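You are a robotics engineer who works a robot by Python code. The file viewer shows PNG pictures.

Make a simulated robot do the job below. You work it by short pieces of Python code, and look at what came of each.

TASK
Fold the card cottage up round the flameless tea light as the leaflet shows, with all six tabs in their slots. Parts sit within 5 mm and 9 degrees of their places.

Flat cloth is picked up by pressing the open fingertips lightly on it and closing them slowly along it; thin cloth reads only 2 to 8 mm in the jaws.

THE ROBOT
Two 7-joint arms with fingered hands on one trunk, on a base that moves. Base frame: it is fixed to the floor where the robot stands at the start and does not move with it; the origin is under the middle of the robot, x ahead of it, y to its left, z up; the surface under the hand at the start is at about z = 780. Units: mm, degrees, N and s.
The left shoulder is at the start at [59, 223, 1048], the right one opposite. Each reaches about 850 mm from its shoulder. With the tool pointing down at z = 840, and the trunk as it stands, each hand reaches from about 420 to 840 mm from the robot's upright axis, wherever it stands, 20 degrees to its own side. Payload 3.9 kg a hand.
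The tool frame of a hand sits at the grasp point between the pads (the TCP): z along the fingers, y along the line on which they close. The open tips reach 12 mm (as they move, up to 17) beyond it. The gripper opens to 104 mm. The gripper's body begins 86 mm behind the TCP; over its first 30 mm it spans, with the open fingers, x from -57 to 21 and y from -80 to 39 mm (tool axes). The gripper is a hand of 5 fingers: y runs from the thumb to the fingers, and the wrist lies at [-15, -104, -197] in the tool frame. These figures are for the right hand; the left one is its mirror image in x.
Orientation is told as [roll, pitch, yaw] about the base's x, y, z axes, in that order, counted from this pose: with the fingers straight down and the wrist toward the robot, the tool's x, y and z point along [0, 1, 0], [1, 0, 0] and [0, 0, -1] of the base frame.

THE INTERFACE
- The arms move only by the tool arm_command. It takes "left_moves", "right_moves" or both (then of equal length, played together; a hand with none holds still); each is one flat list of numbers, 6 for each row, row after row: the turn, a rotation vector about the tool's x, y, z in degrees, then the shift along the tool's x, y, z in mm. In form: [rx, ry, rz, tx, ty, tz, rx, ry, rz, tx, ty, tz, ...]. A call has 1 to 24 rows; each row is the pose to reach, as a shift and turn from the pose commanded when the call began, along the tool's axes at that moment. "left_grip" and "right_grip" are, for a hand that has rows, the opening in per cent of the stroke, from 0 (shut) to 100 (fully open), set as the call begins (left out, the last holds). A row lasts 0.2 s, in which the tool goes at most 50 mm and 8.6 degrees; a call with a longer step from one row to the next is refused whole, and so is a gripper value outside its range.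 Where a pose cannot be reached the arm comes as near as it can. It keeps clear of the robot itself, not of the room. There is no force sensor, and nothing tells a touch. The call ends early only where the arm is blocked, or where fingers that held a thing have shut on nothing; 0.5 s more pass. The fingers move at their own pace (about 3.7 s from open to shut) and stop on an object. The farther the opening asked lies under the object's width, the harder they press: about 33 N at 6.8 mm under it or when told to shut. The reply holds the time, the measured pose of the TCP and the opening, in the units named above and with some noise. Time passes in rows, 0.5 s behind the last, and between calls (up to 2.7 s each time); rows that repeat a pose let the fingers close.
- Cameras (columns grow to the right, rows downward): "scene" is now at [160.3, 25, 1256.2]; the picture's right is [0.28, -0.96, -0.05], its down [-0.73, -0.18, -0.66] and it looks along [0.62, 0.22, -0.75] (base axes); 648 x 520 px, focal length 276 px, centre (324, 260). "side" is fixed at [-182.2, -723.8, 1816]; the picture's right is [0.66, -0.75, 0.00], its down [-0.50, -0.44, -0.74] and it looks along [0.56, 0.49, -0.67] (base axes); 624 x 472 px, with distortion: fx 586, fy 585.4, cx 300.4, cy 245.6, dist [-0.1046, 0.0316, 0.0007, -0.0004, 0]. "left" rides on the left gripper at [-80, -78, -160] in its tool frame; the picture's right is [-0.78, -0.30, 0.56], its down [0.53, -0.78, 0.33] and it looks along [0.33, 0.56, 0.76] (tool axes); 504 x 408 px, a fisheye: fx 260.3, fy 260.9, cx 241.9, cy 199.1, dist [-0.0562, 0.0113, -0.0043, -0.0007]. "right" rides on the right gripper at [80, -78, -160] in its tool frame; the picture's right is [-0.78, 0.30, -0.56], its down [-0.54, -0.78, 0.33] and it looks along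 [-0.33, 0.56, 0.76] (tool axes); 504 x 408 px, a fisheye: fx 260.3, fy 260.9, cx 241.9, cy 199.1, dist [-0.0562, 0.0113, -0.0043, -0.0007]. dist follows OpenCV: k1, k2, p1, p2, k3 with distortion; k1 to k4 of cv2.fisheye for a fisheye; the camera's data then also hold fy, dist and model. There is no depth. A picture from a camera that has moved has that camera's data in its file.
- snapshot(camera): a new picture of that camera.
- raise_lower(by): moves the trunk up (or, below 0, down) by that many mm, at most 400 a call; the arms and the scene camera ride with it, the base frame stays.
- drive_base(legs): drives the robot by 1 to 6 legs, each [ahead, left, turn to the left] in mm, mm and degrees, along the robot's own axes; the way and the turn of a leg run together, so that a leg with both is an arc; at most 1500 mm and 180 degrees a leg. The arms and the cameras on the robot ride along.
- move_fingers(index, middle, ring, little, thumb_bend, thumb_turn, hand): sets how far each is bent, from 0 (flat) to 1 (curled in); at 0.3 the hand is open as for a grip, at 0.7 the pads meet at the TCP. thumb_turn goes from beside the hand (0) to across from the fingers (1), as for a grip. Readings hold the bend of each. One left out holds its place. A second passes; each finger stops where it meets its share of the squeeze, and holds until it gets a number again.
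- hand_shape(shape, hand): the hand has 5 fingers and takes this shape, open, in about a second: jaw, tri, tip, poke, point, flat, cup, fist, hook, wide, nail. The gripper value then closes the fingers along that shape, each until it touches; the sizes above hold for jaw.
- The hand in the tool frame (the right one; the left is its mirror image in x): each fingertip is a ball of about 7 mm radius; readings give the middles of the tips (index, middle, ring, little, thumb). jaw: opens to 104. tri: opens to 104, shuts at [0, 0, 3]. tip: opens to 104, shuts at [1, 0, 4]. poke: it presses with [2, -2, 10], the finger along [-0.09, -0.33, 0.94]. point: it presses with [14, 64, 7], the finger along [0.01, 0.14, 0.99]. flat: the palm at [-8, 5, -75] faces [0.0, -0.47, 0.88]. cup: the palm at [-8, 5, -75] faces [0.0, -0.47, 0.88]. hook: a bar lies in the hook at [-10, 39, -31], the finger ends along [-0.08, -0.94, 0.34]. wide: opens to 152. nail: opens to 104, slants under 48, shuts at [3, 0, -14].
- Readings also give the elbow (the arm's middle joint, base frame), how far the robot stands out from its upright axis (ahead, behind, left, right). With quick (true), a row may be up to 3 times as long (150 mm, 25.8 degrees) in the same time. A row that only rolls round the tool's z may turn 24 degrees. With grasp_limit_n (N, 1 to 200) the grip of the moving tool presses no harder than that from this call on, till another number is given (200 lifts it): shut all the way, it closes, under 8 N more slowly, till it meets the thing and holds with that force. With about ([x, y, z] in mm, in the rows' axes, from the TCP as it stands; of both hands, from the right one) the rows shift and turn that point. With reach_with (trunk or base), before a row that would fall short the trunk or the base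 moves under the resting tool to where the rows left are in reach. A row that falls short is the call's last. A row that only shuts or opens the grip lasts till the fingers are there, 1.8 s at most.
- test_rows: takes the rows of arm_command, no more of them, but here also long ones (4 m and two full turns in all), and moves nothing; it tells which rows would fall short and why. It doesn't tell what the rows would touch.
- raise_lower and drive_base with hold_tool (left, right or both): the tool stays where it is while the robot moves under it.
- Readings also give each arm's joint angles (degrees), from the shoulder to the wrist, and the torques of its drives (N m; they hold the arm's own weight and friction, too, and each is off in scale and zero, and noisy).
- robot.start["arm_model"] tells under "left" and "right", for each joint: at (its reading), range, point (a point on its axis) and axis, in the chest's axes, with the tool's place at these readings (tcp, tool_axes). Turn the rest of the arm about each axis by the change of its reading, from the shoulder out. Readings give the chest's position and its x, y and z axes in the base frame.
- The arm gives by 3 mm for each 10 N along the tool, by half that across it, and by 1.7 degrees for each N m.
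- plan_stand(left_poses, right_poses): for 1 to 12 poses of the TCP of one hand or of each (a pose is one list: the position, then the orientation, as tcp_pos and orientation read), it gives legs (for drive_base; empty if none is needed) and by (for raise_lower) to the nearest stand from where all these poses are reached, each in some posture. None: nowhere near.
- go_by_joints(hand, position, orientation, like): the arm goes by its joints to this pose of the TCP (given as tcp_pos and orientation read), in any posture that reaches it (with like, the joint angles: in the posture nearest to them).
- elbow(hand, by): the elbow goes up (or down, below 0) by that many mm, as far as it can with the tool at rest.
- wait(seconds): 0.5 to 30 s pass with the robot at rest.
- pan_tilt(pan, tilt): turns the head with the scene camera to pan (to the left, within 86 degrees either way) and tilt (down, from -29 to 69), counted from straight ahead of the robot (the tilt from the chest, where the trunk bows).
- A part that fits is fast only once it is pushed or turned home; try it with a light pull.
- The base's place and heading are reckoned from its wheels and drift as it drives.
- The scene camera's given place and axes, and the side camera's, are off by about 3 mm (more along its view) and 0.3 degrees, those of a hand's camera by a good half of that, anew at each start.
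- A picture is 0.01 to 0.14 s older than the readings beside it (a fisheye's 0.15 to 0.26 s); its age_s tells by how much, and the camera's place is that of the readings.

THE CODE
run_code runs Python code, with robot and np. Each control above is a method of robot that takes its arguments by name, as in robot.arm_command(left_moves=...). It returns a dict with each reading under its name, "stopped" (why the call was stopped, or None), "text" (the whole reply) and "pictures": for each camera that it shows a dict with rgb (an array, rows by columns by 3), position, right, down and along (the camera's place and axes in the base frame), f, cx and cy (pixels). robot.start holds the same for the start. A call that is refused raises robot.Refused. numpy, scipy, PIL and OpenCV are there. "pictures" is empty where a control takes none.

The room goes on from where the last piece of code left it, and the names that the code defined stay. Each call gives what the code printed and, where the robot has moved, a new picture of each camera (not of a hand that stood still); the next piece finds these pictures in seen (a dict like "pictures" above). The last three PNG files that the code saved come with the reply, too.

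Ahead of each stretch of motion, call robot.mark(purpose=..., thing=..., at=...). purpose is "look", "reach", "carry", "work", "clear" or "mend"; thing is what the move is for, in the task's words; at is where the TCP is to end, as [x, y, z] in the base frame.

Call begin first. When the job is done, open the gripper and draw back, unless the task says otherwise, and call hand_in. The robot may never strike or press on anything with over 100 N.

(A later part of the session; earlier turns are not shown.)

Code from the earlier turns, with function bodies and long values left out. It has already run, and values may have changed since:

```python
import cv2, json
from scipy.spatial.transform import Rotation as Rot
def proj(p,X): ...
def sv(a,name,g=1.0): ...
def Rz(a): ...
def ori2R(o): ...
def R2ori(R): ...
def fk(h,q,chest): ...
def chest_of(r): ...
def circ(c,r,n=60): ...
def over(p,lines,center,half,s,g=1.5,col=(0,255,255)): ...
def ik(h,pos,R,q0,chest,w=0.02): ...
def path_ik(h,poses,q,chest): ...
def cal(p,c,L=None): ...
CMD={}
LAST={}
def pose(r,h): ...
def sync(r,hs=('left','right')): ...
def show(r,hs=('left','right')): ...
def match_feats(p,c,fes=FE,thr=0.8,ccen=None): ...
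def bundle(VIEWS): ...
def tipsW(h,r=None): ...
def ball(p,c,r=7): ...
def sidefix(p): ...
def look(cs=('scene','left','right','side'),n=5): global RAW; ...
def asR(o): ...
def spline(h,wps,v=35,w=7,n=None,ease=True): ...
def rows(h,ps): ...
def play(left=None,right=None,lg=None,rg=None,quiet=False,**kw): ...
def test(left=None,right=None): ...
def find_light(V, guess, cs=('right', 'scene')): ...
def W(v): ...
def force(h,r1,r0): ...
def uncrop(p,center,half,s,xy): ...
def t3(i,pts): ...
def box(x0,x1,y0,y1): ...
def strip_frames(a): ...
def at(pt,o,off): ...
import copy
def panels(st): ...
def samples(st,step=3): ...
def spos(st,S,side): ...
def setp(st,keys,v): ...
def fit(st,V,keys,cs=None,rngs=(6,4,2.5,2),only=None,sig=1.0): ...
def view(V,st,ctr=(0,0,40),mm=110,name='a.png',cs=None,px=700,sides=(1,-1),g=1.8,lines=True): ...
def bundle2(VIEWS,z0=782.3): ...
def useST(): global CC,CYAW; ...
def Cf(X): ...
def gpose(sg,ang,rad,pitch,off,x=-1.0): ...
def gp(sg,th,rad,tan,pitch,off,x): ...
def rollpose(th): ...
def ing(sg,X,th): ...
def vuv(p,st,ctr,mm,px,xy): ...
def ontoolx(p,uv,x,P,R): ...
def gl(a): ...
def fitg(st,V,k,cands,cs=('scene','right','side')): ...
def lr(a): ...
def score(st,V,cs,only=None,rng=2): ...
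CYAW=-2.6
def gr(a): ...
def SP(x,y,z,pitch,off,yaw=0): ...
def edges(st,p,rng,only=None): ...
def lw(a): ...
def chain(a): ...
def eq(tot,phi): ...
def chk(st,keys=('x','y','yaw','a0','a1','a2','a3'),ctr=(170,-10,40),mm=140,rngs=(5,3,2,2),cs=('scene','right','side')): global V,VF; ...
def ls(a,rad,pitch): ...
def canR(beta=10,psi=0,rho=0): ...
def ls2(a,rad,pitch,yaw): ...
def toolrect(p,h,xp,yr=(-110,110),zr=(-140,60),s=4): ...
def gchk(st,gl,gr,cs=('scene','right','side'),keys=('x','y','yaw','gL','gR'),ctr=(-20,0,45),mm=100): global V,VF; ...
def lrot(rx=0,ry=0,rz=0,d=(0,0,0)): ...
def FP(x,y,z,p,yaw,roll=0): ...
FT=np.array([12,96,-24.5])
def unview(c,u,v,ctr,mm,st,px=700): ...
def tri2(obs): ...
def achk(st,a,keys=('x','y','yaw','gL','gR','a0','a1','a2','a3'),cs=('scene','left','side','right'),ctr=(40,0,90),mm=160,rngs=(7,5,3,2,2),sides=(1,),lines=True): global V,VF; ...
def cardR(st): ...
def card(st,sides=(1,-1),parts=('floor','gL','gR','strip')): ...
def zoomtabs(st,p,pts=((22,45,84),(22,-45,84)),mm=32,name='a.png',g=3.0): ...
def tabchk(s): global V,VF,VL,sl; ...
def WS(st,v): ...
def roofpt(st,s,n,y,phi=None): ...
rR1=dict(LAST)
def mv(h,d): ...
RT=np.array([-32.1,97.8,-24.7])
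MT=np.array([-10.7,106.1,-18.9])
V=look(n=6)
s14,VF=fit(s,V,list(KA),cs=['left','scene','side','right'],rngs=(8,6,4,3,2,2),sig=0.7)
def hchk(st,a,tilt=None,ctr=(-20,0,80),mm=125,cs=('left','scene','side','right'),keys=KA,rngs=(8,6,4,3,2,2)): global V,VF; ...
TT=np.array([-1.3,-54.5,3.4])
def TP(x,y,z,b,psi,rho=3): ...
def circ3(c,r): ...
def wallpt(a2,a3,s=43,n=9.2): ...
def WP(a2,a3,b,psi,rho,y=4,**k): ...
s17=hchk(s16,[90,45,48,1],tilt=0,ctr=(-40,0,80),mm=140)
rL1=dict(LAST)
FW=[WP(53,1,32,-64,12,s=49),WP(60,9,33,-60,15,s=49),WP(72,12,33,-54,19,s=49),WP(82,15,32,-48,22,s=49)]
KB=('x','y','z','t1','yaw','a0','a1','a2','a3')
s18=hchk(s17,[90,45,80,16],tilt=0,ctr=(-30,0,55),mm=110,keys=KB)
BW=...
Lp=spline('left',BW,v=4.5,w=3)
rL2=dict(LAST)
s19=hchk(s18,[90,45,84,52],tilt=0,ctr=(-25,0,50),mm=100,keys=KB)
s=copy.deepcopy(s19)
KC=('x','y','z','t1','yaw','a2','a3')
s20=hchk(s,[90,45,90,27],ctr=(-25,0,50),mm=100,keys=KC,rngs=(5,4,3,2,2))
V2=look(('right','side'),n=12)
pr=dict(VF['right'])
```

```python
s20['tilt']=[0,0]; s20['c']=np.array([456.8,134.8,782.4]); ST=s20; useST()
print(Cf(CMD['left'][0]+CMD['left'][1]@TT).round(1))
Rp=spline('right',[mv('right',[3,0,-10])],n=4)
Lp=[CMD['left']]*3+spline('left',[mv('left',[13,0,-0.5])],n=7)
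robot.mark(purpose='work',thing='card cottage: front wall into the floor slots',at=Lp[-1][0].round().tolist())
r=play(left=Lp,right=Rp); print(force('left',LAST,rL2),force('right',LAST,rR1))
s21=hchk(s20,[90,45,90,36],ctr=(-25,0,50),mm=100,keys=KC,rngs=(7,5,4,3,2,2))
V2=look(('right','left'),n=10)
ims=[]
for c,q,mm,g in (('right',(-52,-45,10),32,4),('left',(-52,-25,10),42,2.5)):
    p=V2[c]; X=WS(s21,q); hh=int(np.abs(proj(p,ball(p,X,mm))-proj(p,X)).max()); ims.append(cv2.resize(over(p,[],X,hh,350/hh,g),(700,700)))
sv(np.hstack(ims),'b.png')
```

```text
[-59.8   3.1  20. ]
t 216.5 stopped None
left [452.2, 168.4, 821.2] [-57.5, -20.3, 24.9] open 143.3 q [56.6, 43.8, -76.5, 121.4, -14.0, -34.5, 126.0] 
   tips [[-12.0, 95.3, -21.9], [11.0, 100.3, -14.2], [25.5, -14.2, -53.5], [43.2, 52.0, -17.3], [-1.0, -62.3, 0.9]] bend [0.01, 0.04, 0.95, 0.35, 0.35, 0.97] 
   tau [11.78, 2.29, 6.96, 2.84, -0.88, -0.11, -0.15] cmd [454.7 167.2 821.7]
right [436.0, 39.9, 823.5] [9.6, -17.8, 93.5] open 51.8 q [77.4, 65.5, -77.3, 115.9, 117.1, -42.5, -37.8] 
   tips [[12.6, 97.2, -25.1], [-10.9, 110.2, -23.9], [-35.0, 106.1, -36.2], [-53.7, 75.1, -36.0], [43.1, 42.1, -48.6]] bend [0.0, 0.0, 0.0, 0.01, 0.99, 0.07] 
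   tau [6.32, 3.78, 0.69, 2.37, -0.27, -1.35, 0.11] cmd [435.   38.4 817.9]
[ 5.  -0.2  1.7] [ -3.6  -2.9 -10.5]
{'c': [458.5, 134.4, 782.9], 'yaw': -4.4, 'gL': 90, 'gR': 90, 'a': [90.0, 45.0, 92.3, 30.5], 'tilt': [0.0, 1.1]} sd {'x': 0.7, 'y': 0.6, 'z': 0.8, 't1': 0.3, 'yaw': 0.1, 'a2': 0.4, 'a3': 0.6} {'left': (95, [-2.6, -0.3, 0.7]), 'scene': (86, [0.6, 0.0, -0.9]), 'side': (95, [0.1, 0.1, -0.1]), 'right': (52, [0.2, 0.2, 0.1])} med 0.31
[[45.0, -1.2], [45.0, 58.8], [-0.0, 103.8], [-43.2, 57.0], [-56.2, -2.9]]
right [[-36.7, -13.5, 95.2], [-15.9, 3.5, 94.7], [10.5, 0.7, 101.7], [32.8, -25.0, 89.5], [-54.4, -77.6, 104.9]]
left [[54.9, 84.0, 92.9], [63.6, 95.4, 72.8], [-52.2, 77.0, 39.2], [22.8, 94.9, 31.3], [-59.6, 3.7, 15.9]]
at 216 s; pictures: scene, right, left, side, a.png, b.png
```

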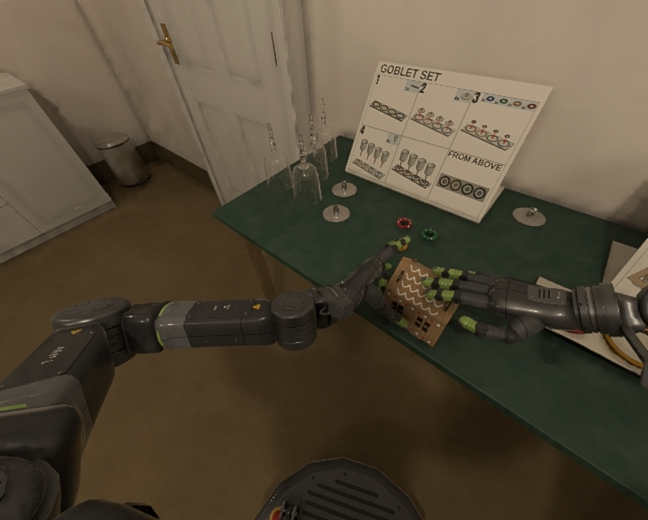

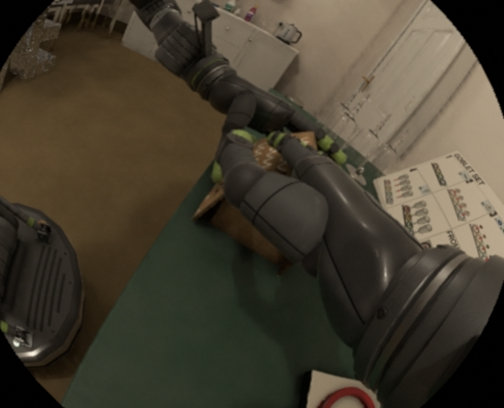

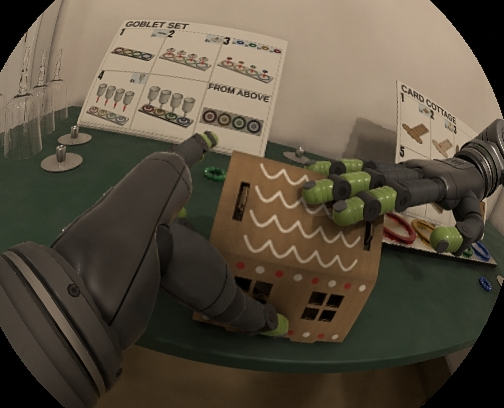

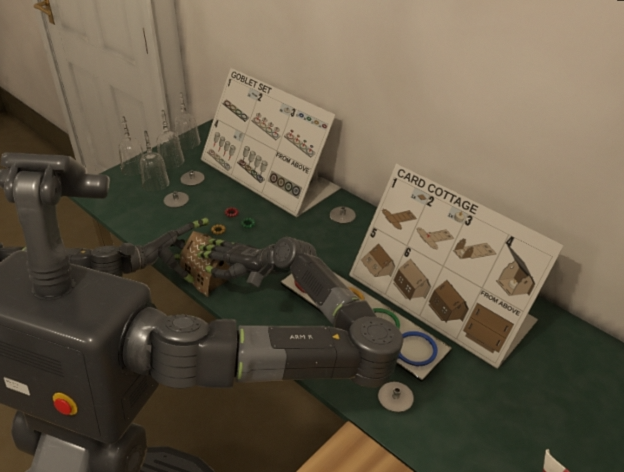

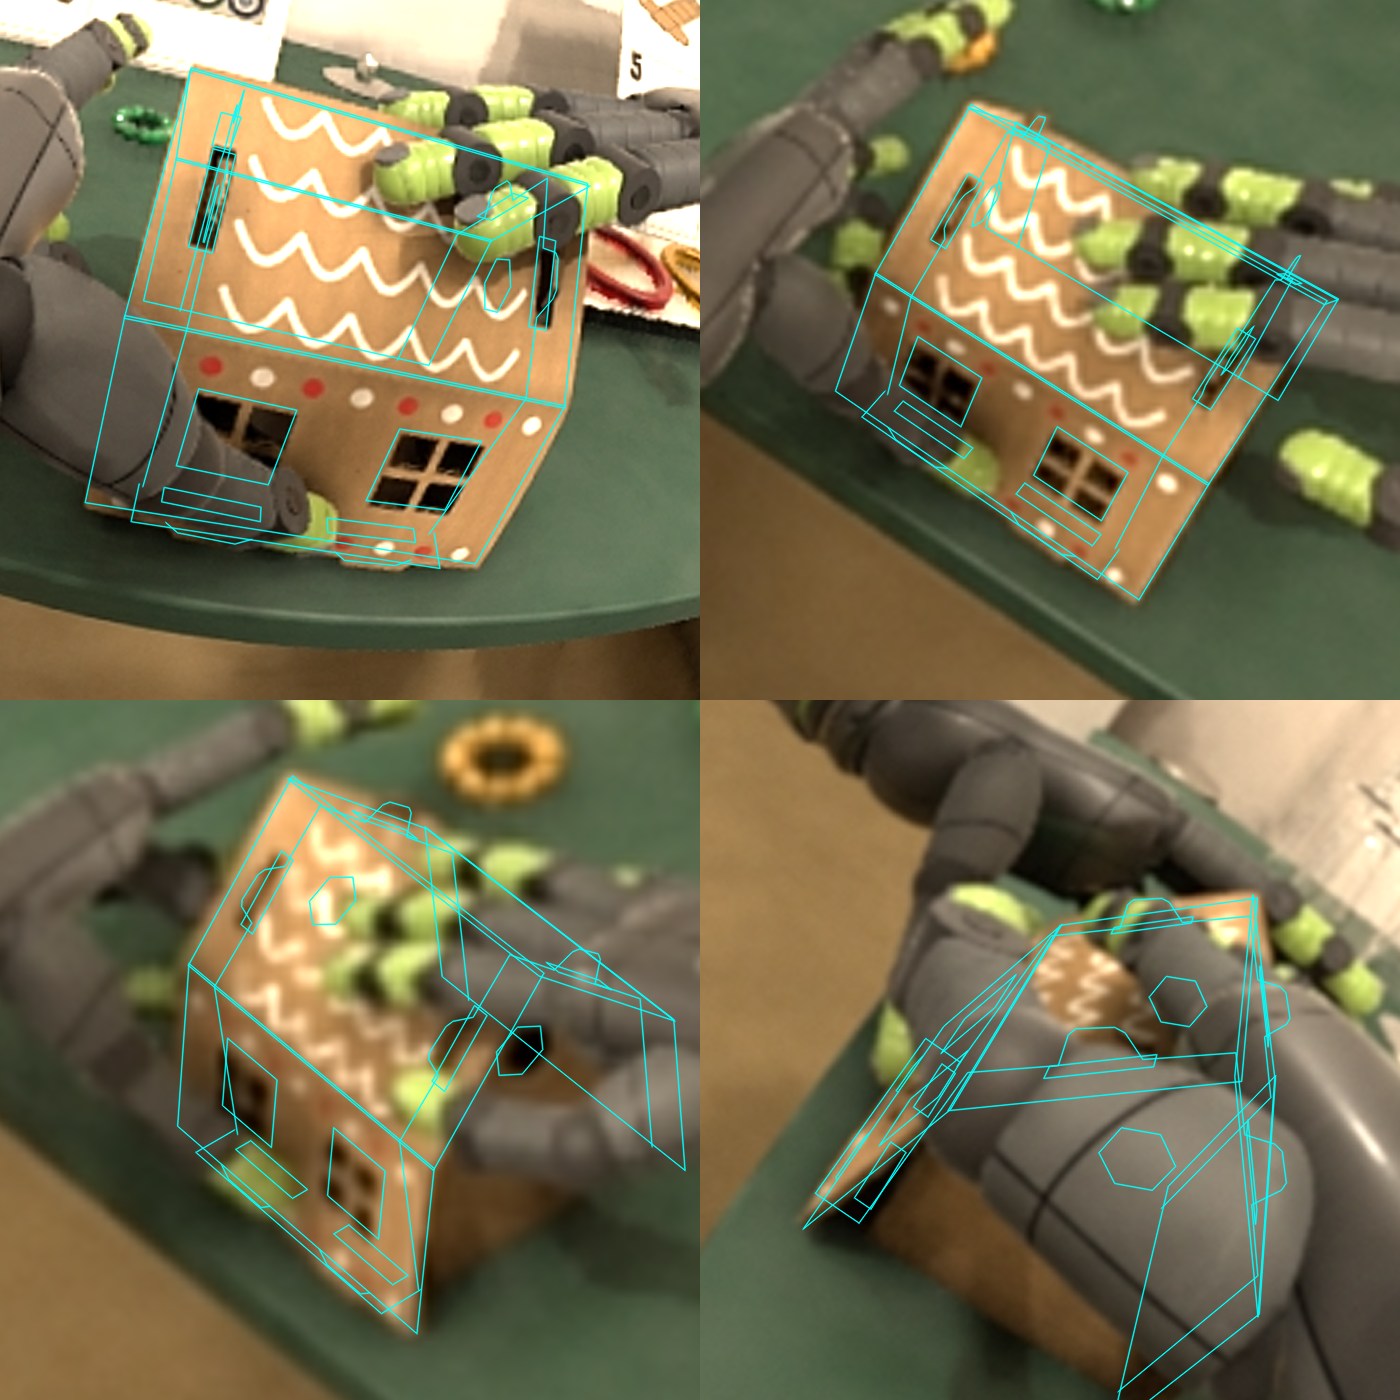

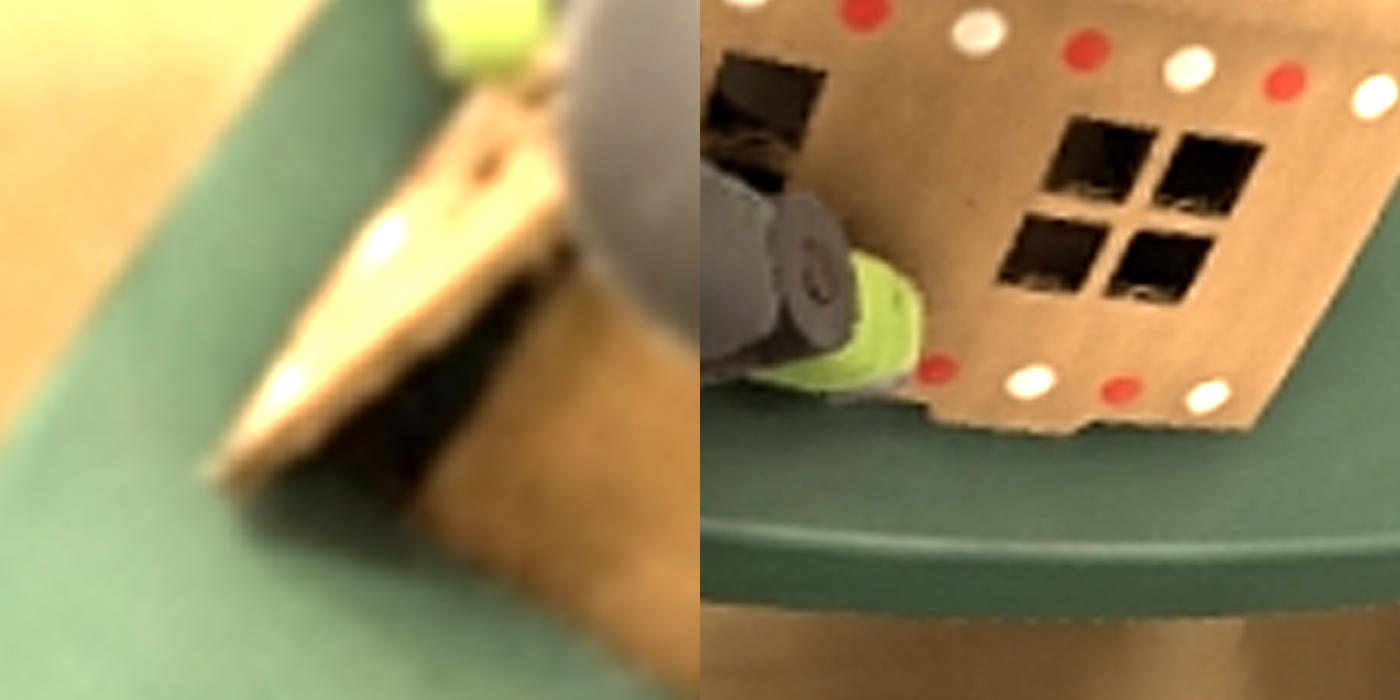

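```python
s21['tilt']=[0,0]; s21['c']=np.array([459.0,134.4,782.4]); ST=s21; useST()
def flatR(sl,az,roll):
    f=np.array([-np.sin(np.radians(az))*np.cos(np.radians(sl)),np.cos(np.radians(az))*np.cos(np.radians(sl)),-np.sin(np.radians(sl))])
    x0=np.cross([0,0,1.],f); x0/=np.linalg.norm(x0); x=Rot.from_rotvec(f*np.radians(roll)).apply(x0); n=np.cross(x,f)
    a=np.arctan2(0.63,0.78); T=np.c_[[1,0,0],[0,np.cos(a),np.sin(a)],[0,-np.sin(a),np.cos(a)]]
    return Rz(CYAW)@np.c_[x,f,n]@T.T
def MP(x,y,z,sl,az,roll): return at(W([x,y,z]),flatR(sl,az,roll),MT)
RW=[mv('right',[1,0,36]),MP(38,3,116,24,13,42),MP(68,4,75,25,15,76),MP(58,4,35,25,15,90)]
Rp=spline('right',RW,v=14,w=7); print(len(Rp))
TR=np.array([FT,MT,RT,[-53.7,75.1,-36],[45,42,-49]])
for p,R in Rp[1::2]+Rp[-1:]: print([Cf(p+R@t).round().tolist() for t in TR],'wrist',(p+R@[-15,-104,-197]).round())
test(right=Rp)
path_ik('right',[(str(i),)+p for i,p in enumerate(RW)],np.array(LAST['right_joint angles']),chest_of(LAST))
print(Cf(CMD['left'][0]+CMD['left'][1]@TT).round(1),[wallpt(90,a,s=44,n=8).round(1) for a in (8,15,25,33,45)])
```

```text
23
[[-36.0, -15.0, 98.0], [-17.0, 1.0, 92.0], [6.0, -5.0, 91.0], [32.0, -25.0, 92.0], [-56.0, -78.0, 112.0]] wrist [ 495. -111.  984.]
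[[-36.0, -15.0, 110.0], [-17.0, 1.0, 104.0], [6.0, -5.0, 104.0], [33.0, -25.0, 105.0], [-55.0, -78.0, 124.0]] wrist [ 495. -111.  996.]
[[-36.0, -15.0, 123.0], [-16.0, 1.0, 117.0], [7.0, -4.0, 116.0], [33.0, -25.0, 117.0], [-55.0, -78.0, 137.0]] wrist [ 495. -111. 1009.]
[[-26.0, -12.0, 133.0], [-7.0, 2.0, 125.0], [16.0, -4.0, 123.0], [42.0, -25.0, 123.0], [-47.0, -75.0, 150.0]] wrist [ 503. -110. 1018.]
[[-1.0, -8.0, 138.0], [18.0, 4.0, 125.0], [39.0, -5.0, 119.0], [61.0, -29.0, 115.0], [-24.0, -67.0, 163.0]] wrist [ 524. -111. 1020.]
[[24.0, -6.0, 132.0], [40.0, 3.0, 114.0], [58.0, -9.0, 105.0], [77.0, -36.0, 97.0], [1.0, -60.0, 166.0]] wrist [ 544. -112. 1011.]
[[42.0, -3.0, 121.0], [55.0, 3.0, 100.0], [70.0, -11.0, 88.0], [85.0, -39.0, 79.0], [22.0, -53.0, 162.0]] wrist [ 562. -112.  997.]
[[54.0, -1.0, 109.0], [64.0, 4.0, 86.0], [76.0, -11.0, 72.0], [87.0, -41.0, 63.0], [39.0, -47.0, 156.0]] wrist [ 575. -112.  983.]
[[61.0, 1.0, 99.0], [68.0, 4.0, 75.0], [77.0, -12.0, 60.0], [85.0, -43.0, 50.0], [50.0, -43.0, 149.0]] wrist [ 581. -112.  971.]
[[61.0, 2.0, 84.0], [66.0, 4.0, 59.0], [72.0, -13.0, 44.0], [78.0, -45.0, 34.0], [53.0, -41.0, 136.0]] wrist [ 578. -112.  954.]
[[58.0, 3.0, 68.0], [61.0, 4.0, 42.0], [65.0, -14.0, 27.0], [69.0, -45.0, 18.0], [52.0, -39.0, 121.0]] wrist [ 573. -112.  937.]
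[[56.0, 3.0, 60.0], [58.0, 4.0, 35.0], [62.0, -14.0, 20.0], [65.0, -46.0, 11.0], [52.0, -38.0, 115.0]] wrist [ 570. -112.  930.]
every row is in reach
right fingertips at the last pose, as now bent (base frame): [[516.0, 134.0, 843.0], [523.0, 135.0, 818.0], [534.0, 117.0, 800.0], [520.0, 84.0, 793.0], [508.0, 92.0, 895.0]]
right 0 [ 82.  65. -76. 116. 117. -47. -33.] err 0.0/0.0 elbow [ 388. -394. 1007.]
right 1 [ 85.  62. -78. 106. 129. -54. -12.] err 0.0/0.0 elbow [ 399. -380. 1010.]
right 2 [ 83.  58. -81.  95. 141. -59.   6.] err 0.0/0.0 elbow [ 410. -361.  997.]
right 3 [ 79.  58. -83.  95. 145. -55.  12.] err 0.0/0.0 elbow [ 407. -362.  984.]
[-49.    4.   19.5] [array([-77.9,  28.5]), array([-73.9,  24.7]), array([-67.6,  20.2]), array([-62. ,  17.4]), array([-53. ,  14.8])]
at 216 s; pictures: scene, side
```

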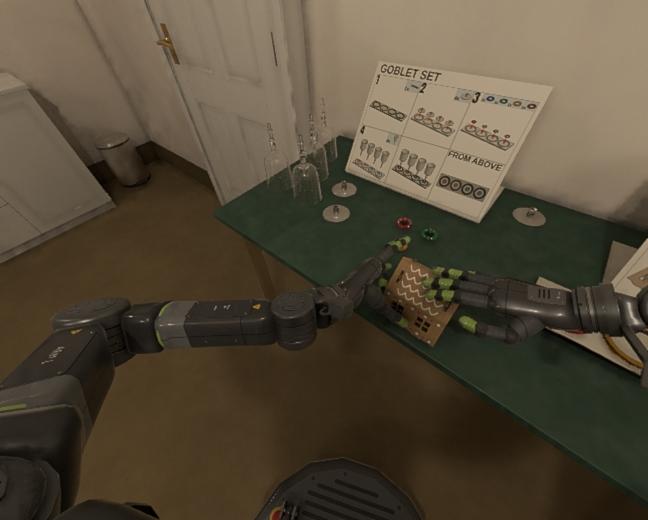

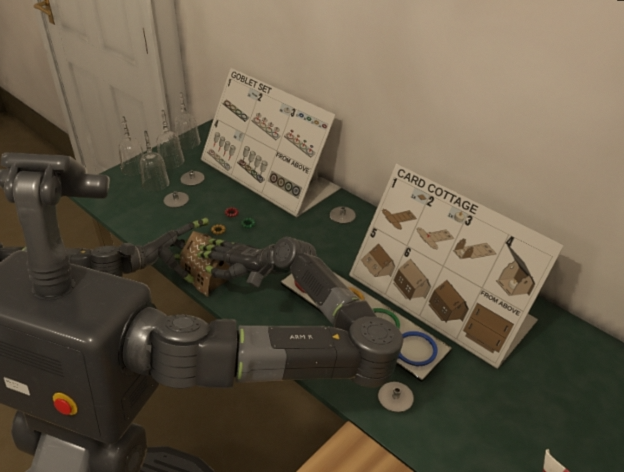

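```python
Lp=spline('left',[TP(-66,4,21,30,-44,24),TP(-78,4,29,30,-44,24)],n=5)
Rp=[CMD['right']]*3+spline('right',RW,v=22,w=7.5)
robot.mark(purpose='mend',thing='card cottage: back wall, as a stop for the front wall',at=Rp[-1][0].round().tolist())
r=play(left=Lp,right=Rp)
s22=hchk(s21,[90,45,90,10],ctr=(-5,0,50),mm=115,keys=KB,rngs=(7,5,4,3,2,2))
view(V,s22,(0,0,50),100,name='b.png',lines=False,g=2.1)
```

```text
t 222.4 stopped None
left [423.4, 171.9, 831.1] [-57.4, -20.6, 29.1] open 135.9 q [52.3, 46.3, -74.5, 129.6, -16.8, -43.1, 125.7] 
   tips [[-12.0, 95.3, -21.9], [11.0, 100.3, -14.2], [25.5, -14.2, -53.5], [43.2, 52.0, -17.3], [-1.3, -54.0, 3.0]] bend [0.01, 0.04, 0.95, 0.35, 0.36, 0.97] 
   tau [9.67, 3.34, 5.77, 4.87, -0.78, 0.39, -0.13] cmd [424.2 172.1 831.3]
right [447.6, 61.7, 857.5] [73.5, 19.3, 58.9] open 53.7 q [80.4, 58.4, -84.5, 96.5, 145.5, -54.2, 12.1] 
   tips [[12.6, 97.2, -25.1], [-10.9, 104.9, -19.6], [-32.9, 97.3, -24.1], [-53.7, 75.1, -36.0], [46.8, 43.4, -48.0]] bend [0.0, 0.01, 0.0, 0.01, 1.0, 0.03] 
   tau [12.67, 3.84, 5.54, 1.96, 0.79, 0.12, -0.06] cmd [448.1  60.5 857. ]
{'c': [461.3, 132.1, 783.0], 'yaw': -5.3, 'gL': 90, 'gR': 90, 'a': [90.4, 44.2, 91.0, 12.6], 'tilt': [0.0, -0.7]} sd {'x': 0.8, 'y': 0.5, 'z': 0.6, 't1': 0.4, 'yaw': 0.1, 'a0': 0.5, 'a1': 0.7, 'a2': 0.6, 'a3': 0.7} {'left': (72, [-0.3, -0.2, 0.1]), 'scene': (97, [1.7, 0.3, -0.2]), 'side': (144, [0.2, 0.0, 0.2]), 'right': (112, [-0.9, -0.1, -0.0])} med 0.26
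[[45.0, -1.2], [44.6, 58.8], [-0.1, 104.1], [-44.6, 58.7], [-77.0, 6.6]]
right [[54.7, 8.0, 59.9], [55.4, 6.8, 34.6], [58.7, -10.2, 18.3], [62.7, -41.5, 10.0], [49.9, -31.4, 114.8]]
left [[20.3, 92.0, 101.9], [27.4, 104.2, 81.6], [-87.1, 75.7, 51.0], [-14.3, 100.2, 41.2], [-80.8, 5.0, 29.6]]
at 222 s; pictures: scene, right, left, side, a.png, b.png
```

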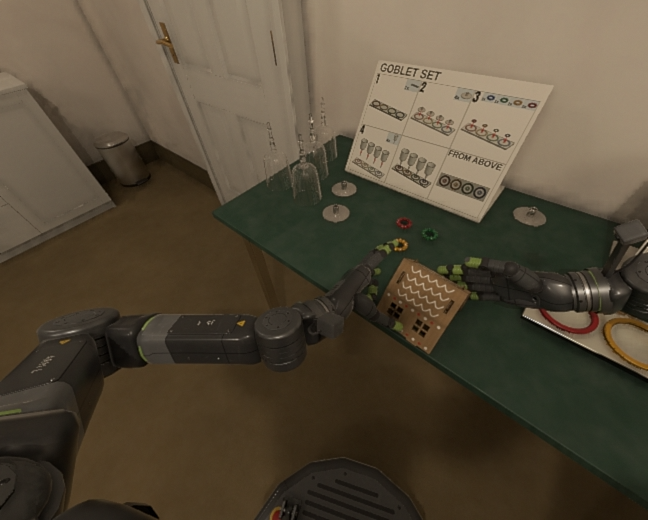

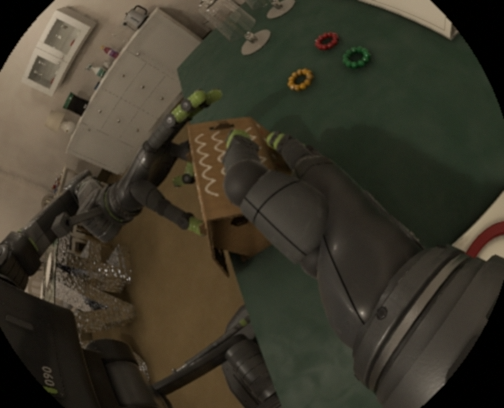

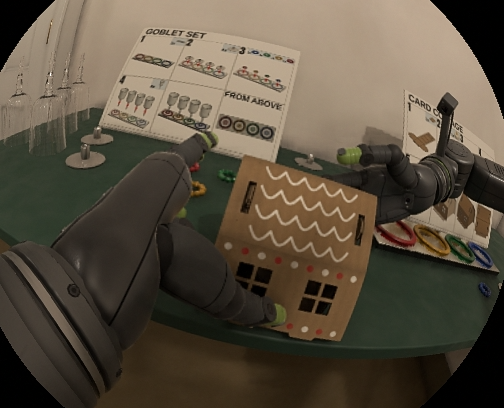

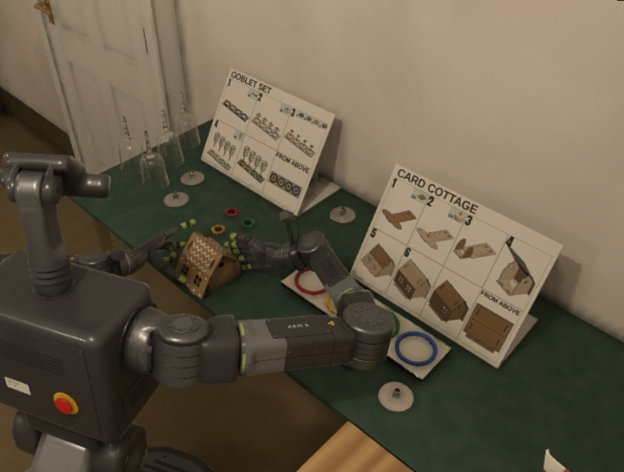

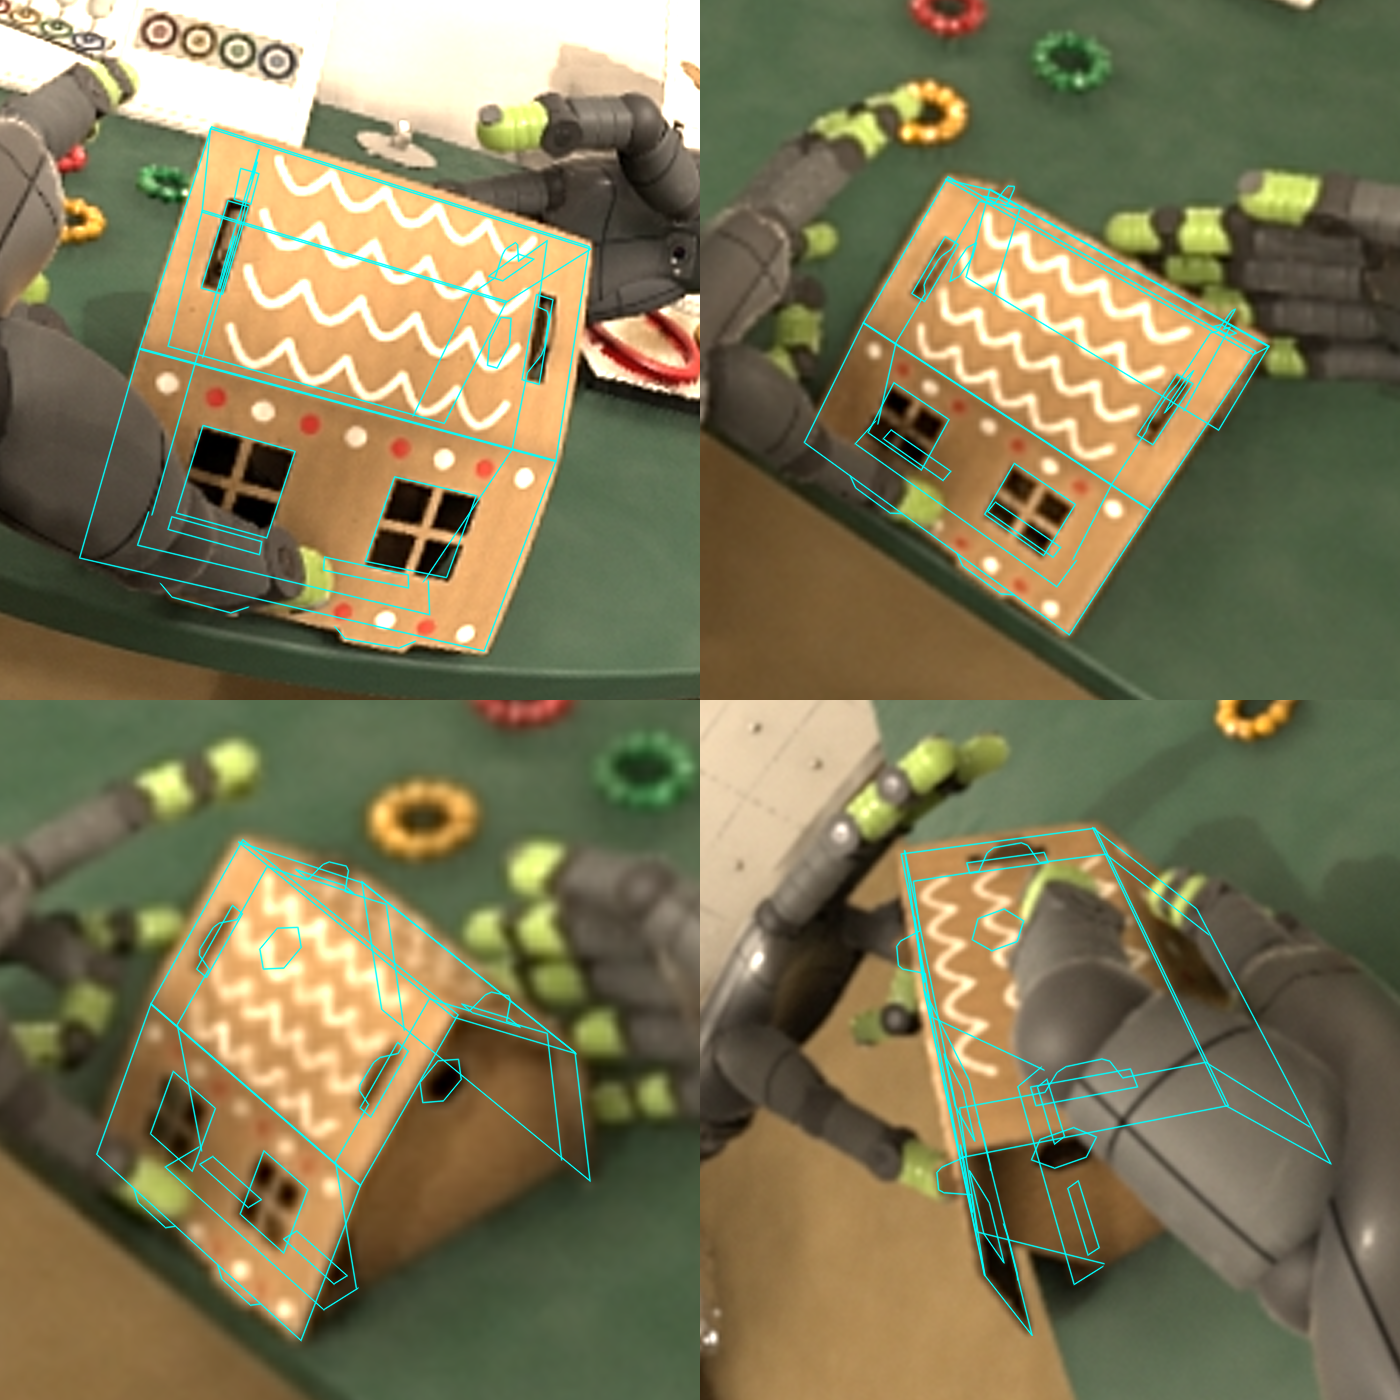

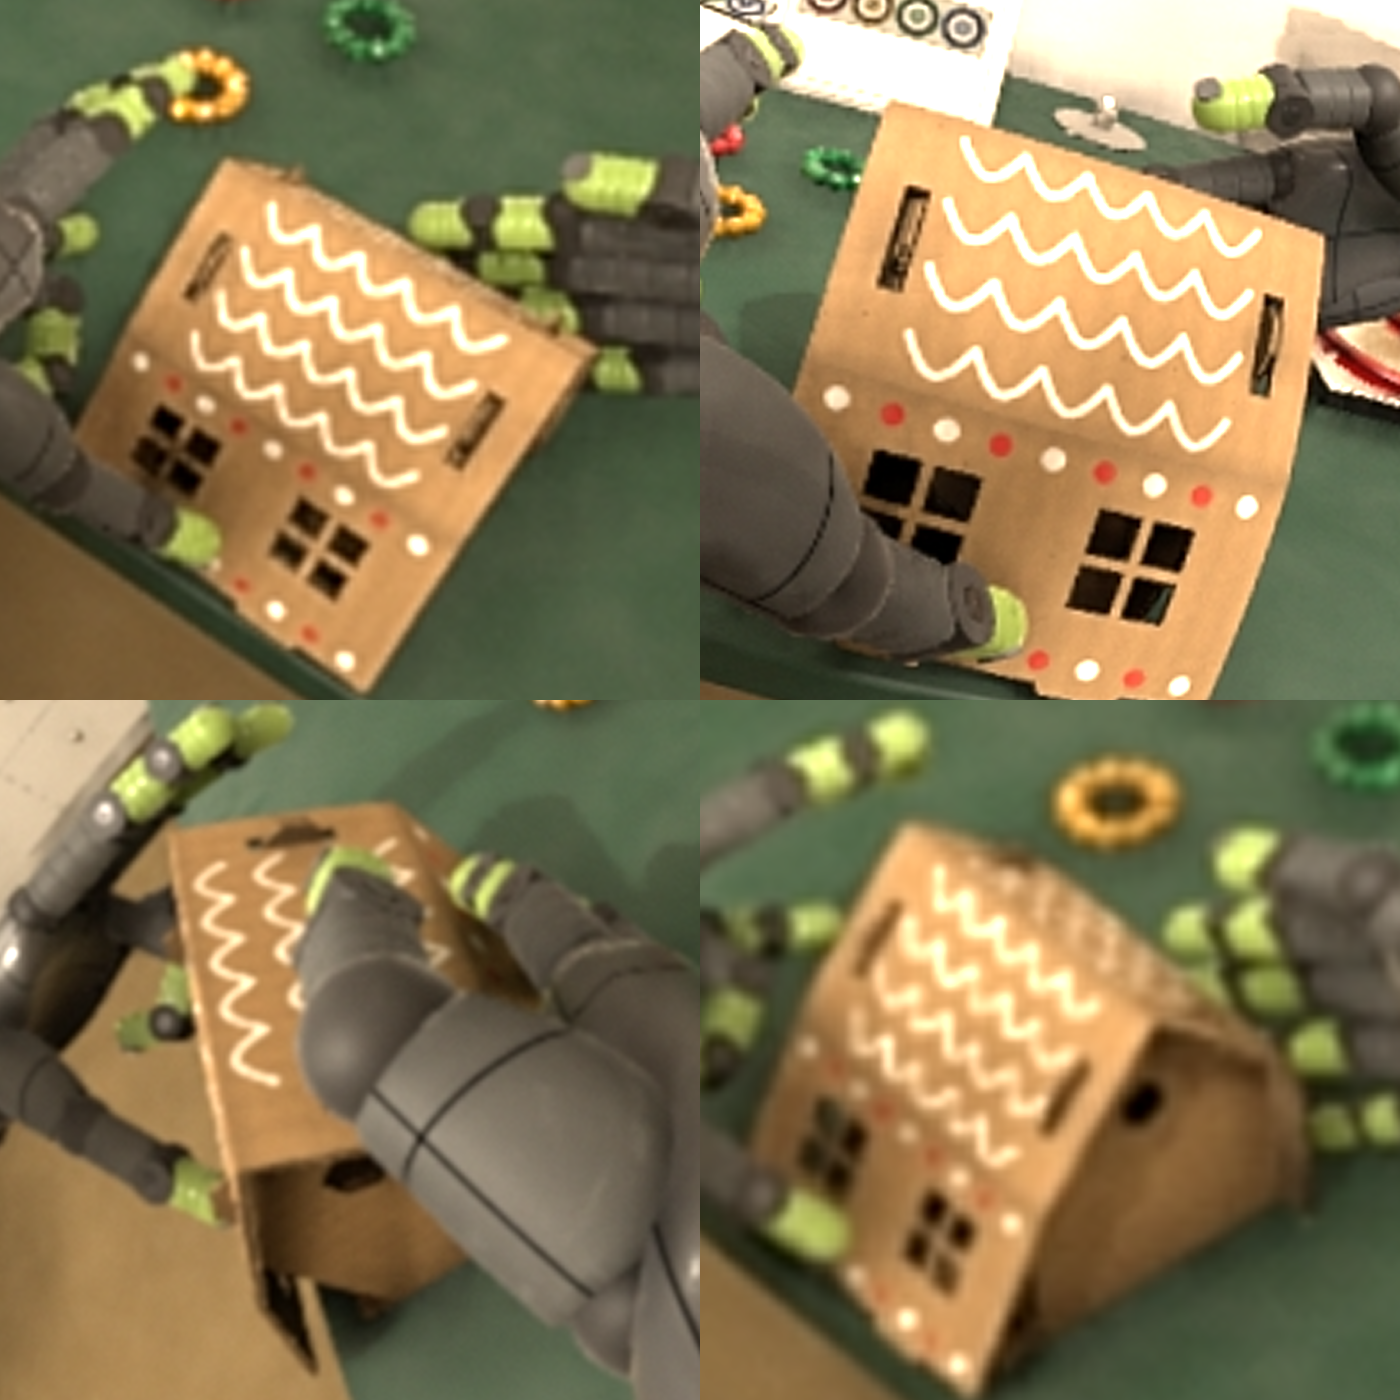

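```python
s22['tilt']=[0,0]; s22['c']=np.array([460.8,132.3,782.4]); ST=s22; useST(); rL3=dict(LAST)
Lp=spline('left',[TP(-76,4,24.5,30,-43,24),TP(-64,4,19.5,30,-42,24),TP(-53,4,17.5,30,-41,24),TP(-43,4,17,30,-40,24)],v=4,w=3)
Rp=spline('right',[MP(48.5,7,35,25,15,98)],n=len(Lp)); print(len(Lp))
robot.mark(purpose='work',thing='card cottage: front wall into the floor slots',at=Lp[-1][0].round().tolist())
r=play(left=Lp,right=Rp); print(force('left',LAST,rL3),force('right',LAST,rL3))
s23=hchk(s22,[90,45,90,38],ctr=(-15,0,50),mm=105,keys=KC,rngs=(7,5,4,3,2,2))
def lipview(st):
    V2=look(n=8); ims=[]
    for c,q,mm,g in (('right',(-48,-45,15),40,3),('left',(-52,-20,10),45,2.5),('side',(-45,-30,15),50,2.2),('scene',(-50,-15,10),55,2.2)):
        p=V2[c]; X=WS(st,q); hh=int(np.abs(proj(p,ball(p,X,mm))-proj(p,X)).max()); ims.append(cv2.resize(over(p,[],X,hh,350/hh,g),(700,700)))
    sv(np.vstack([np.hstack(ims[:2]),np.hstack(ims[2:])]),'b.png')
lipview(s23)
```

```text
11
t 225.2 stopped None
left [455.6, 170.2, 821.5] [-57.4, -20.0, 31.7] open 143.6 q [53.6, 41.3, -74.8, 123.7, -16.8, -44.5, 126.0] 
   tips [[-12.0, 95.3, -21.9], [11.0, 100.3, -14.2], [25.5, -14.2, -53.5], [43.2, 52.0, -17.3], [-1.8, -61.9, 1.2]] bend [0.01, 0.04, 0.95, 0.35, 0.35, 0.97] 
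   tau [10.81, 1.19, 6.07, 2.68, -0.93, -0.03, -0.22] cmd [459.4 170.3 819.3]
right [445.4, 66.4, 868.2] [78.8, 23.8, 55.5] open 54.1 q [80.2, 59.9, -84.8, 99.3, 147.1, -50.4, 19.2] 
   tips [[13.8, 98.6, -27.6], [-9.6, 107.8, -21.9], [-32.1, 98.2, -27.2], [-54.9, 77.9, -38.7], [46.8, 43.4, -48.0]] bend [0.0, 0.0, 0.0, 0.0, 1.0, 0.03] 
   tau [10.58, 0.48, 4.87, 5.09, 1.47, -1.26, -0.07] cmd [441.   67.5 867.1]
[12.3 -3.5 -2.8] [-8.5  2.2  1. ]
{'c': [466.1, 129.4, 784.1], 'yaw': -4.5, 'gL': 90, 'gR': 90, 'a': [90.0, 45.0, 91.2, 31.3], 'tilt': [0.0, -0.9]} sd {'x': 0.8, 'y': 0.5, 'z': 0.6, 't1': 0.3, 'yaw': 0.2, 'a2': 0.4, 'a3': 0.6} {'left': (80, [-0.8, -0.0, 0.2]), 'scene': (116, [1.7, 0.3, -0.9]), 'side': (122, [0.2, 0.2, -0.1]), 'right': (88, [-0.3, -0.5, 0.6])} med 0.38
[[45.0, -1.2], [45.0, 58.8], [-0.0, 103.8], [-44.0, 57.8], [-57.2, -2.0]]
right [[55.2, 8.1, 60.7], [53.3, 7.5, 35.0], [52.7, -12.3, 19.7], [52.8, -43.2, 9.4], [50.0, -29.8, 116.3]]
left [[46.8, 98.0, 89.9], [53.3, 110.3, 69.4], [-60.6, 77.9, 40.3], [11.3, 104.7, 29.6], [-59.5, 3.7, 17.9]]
at 225 s; pictures: scene, right, left, side, a.png, b.png
```

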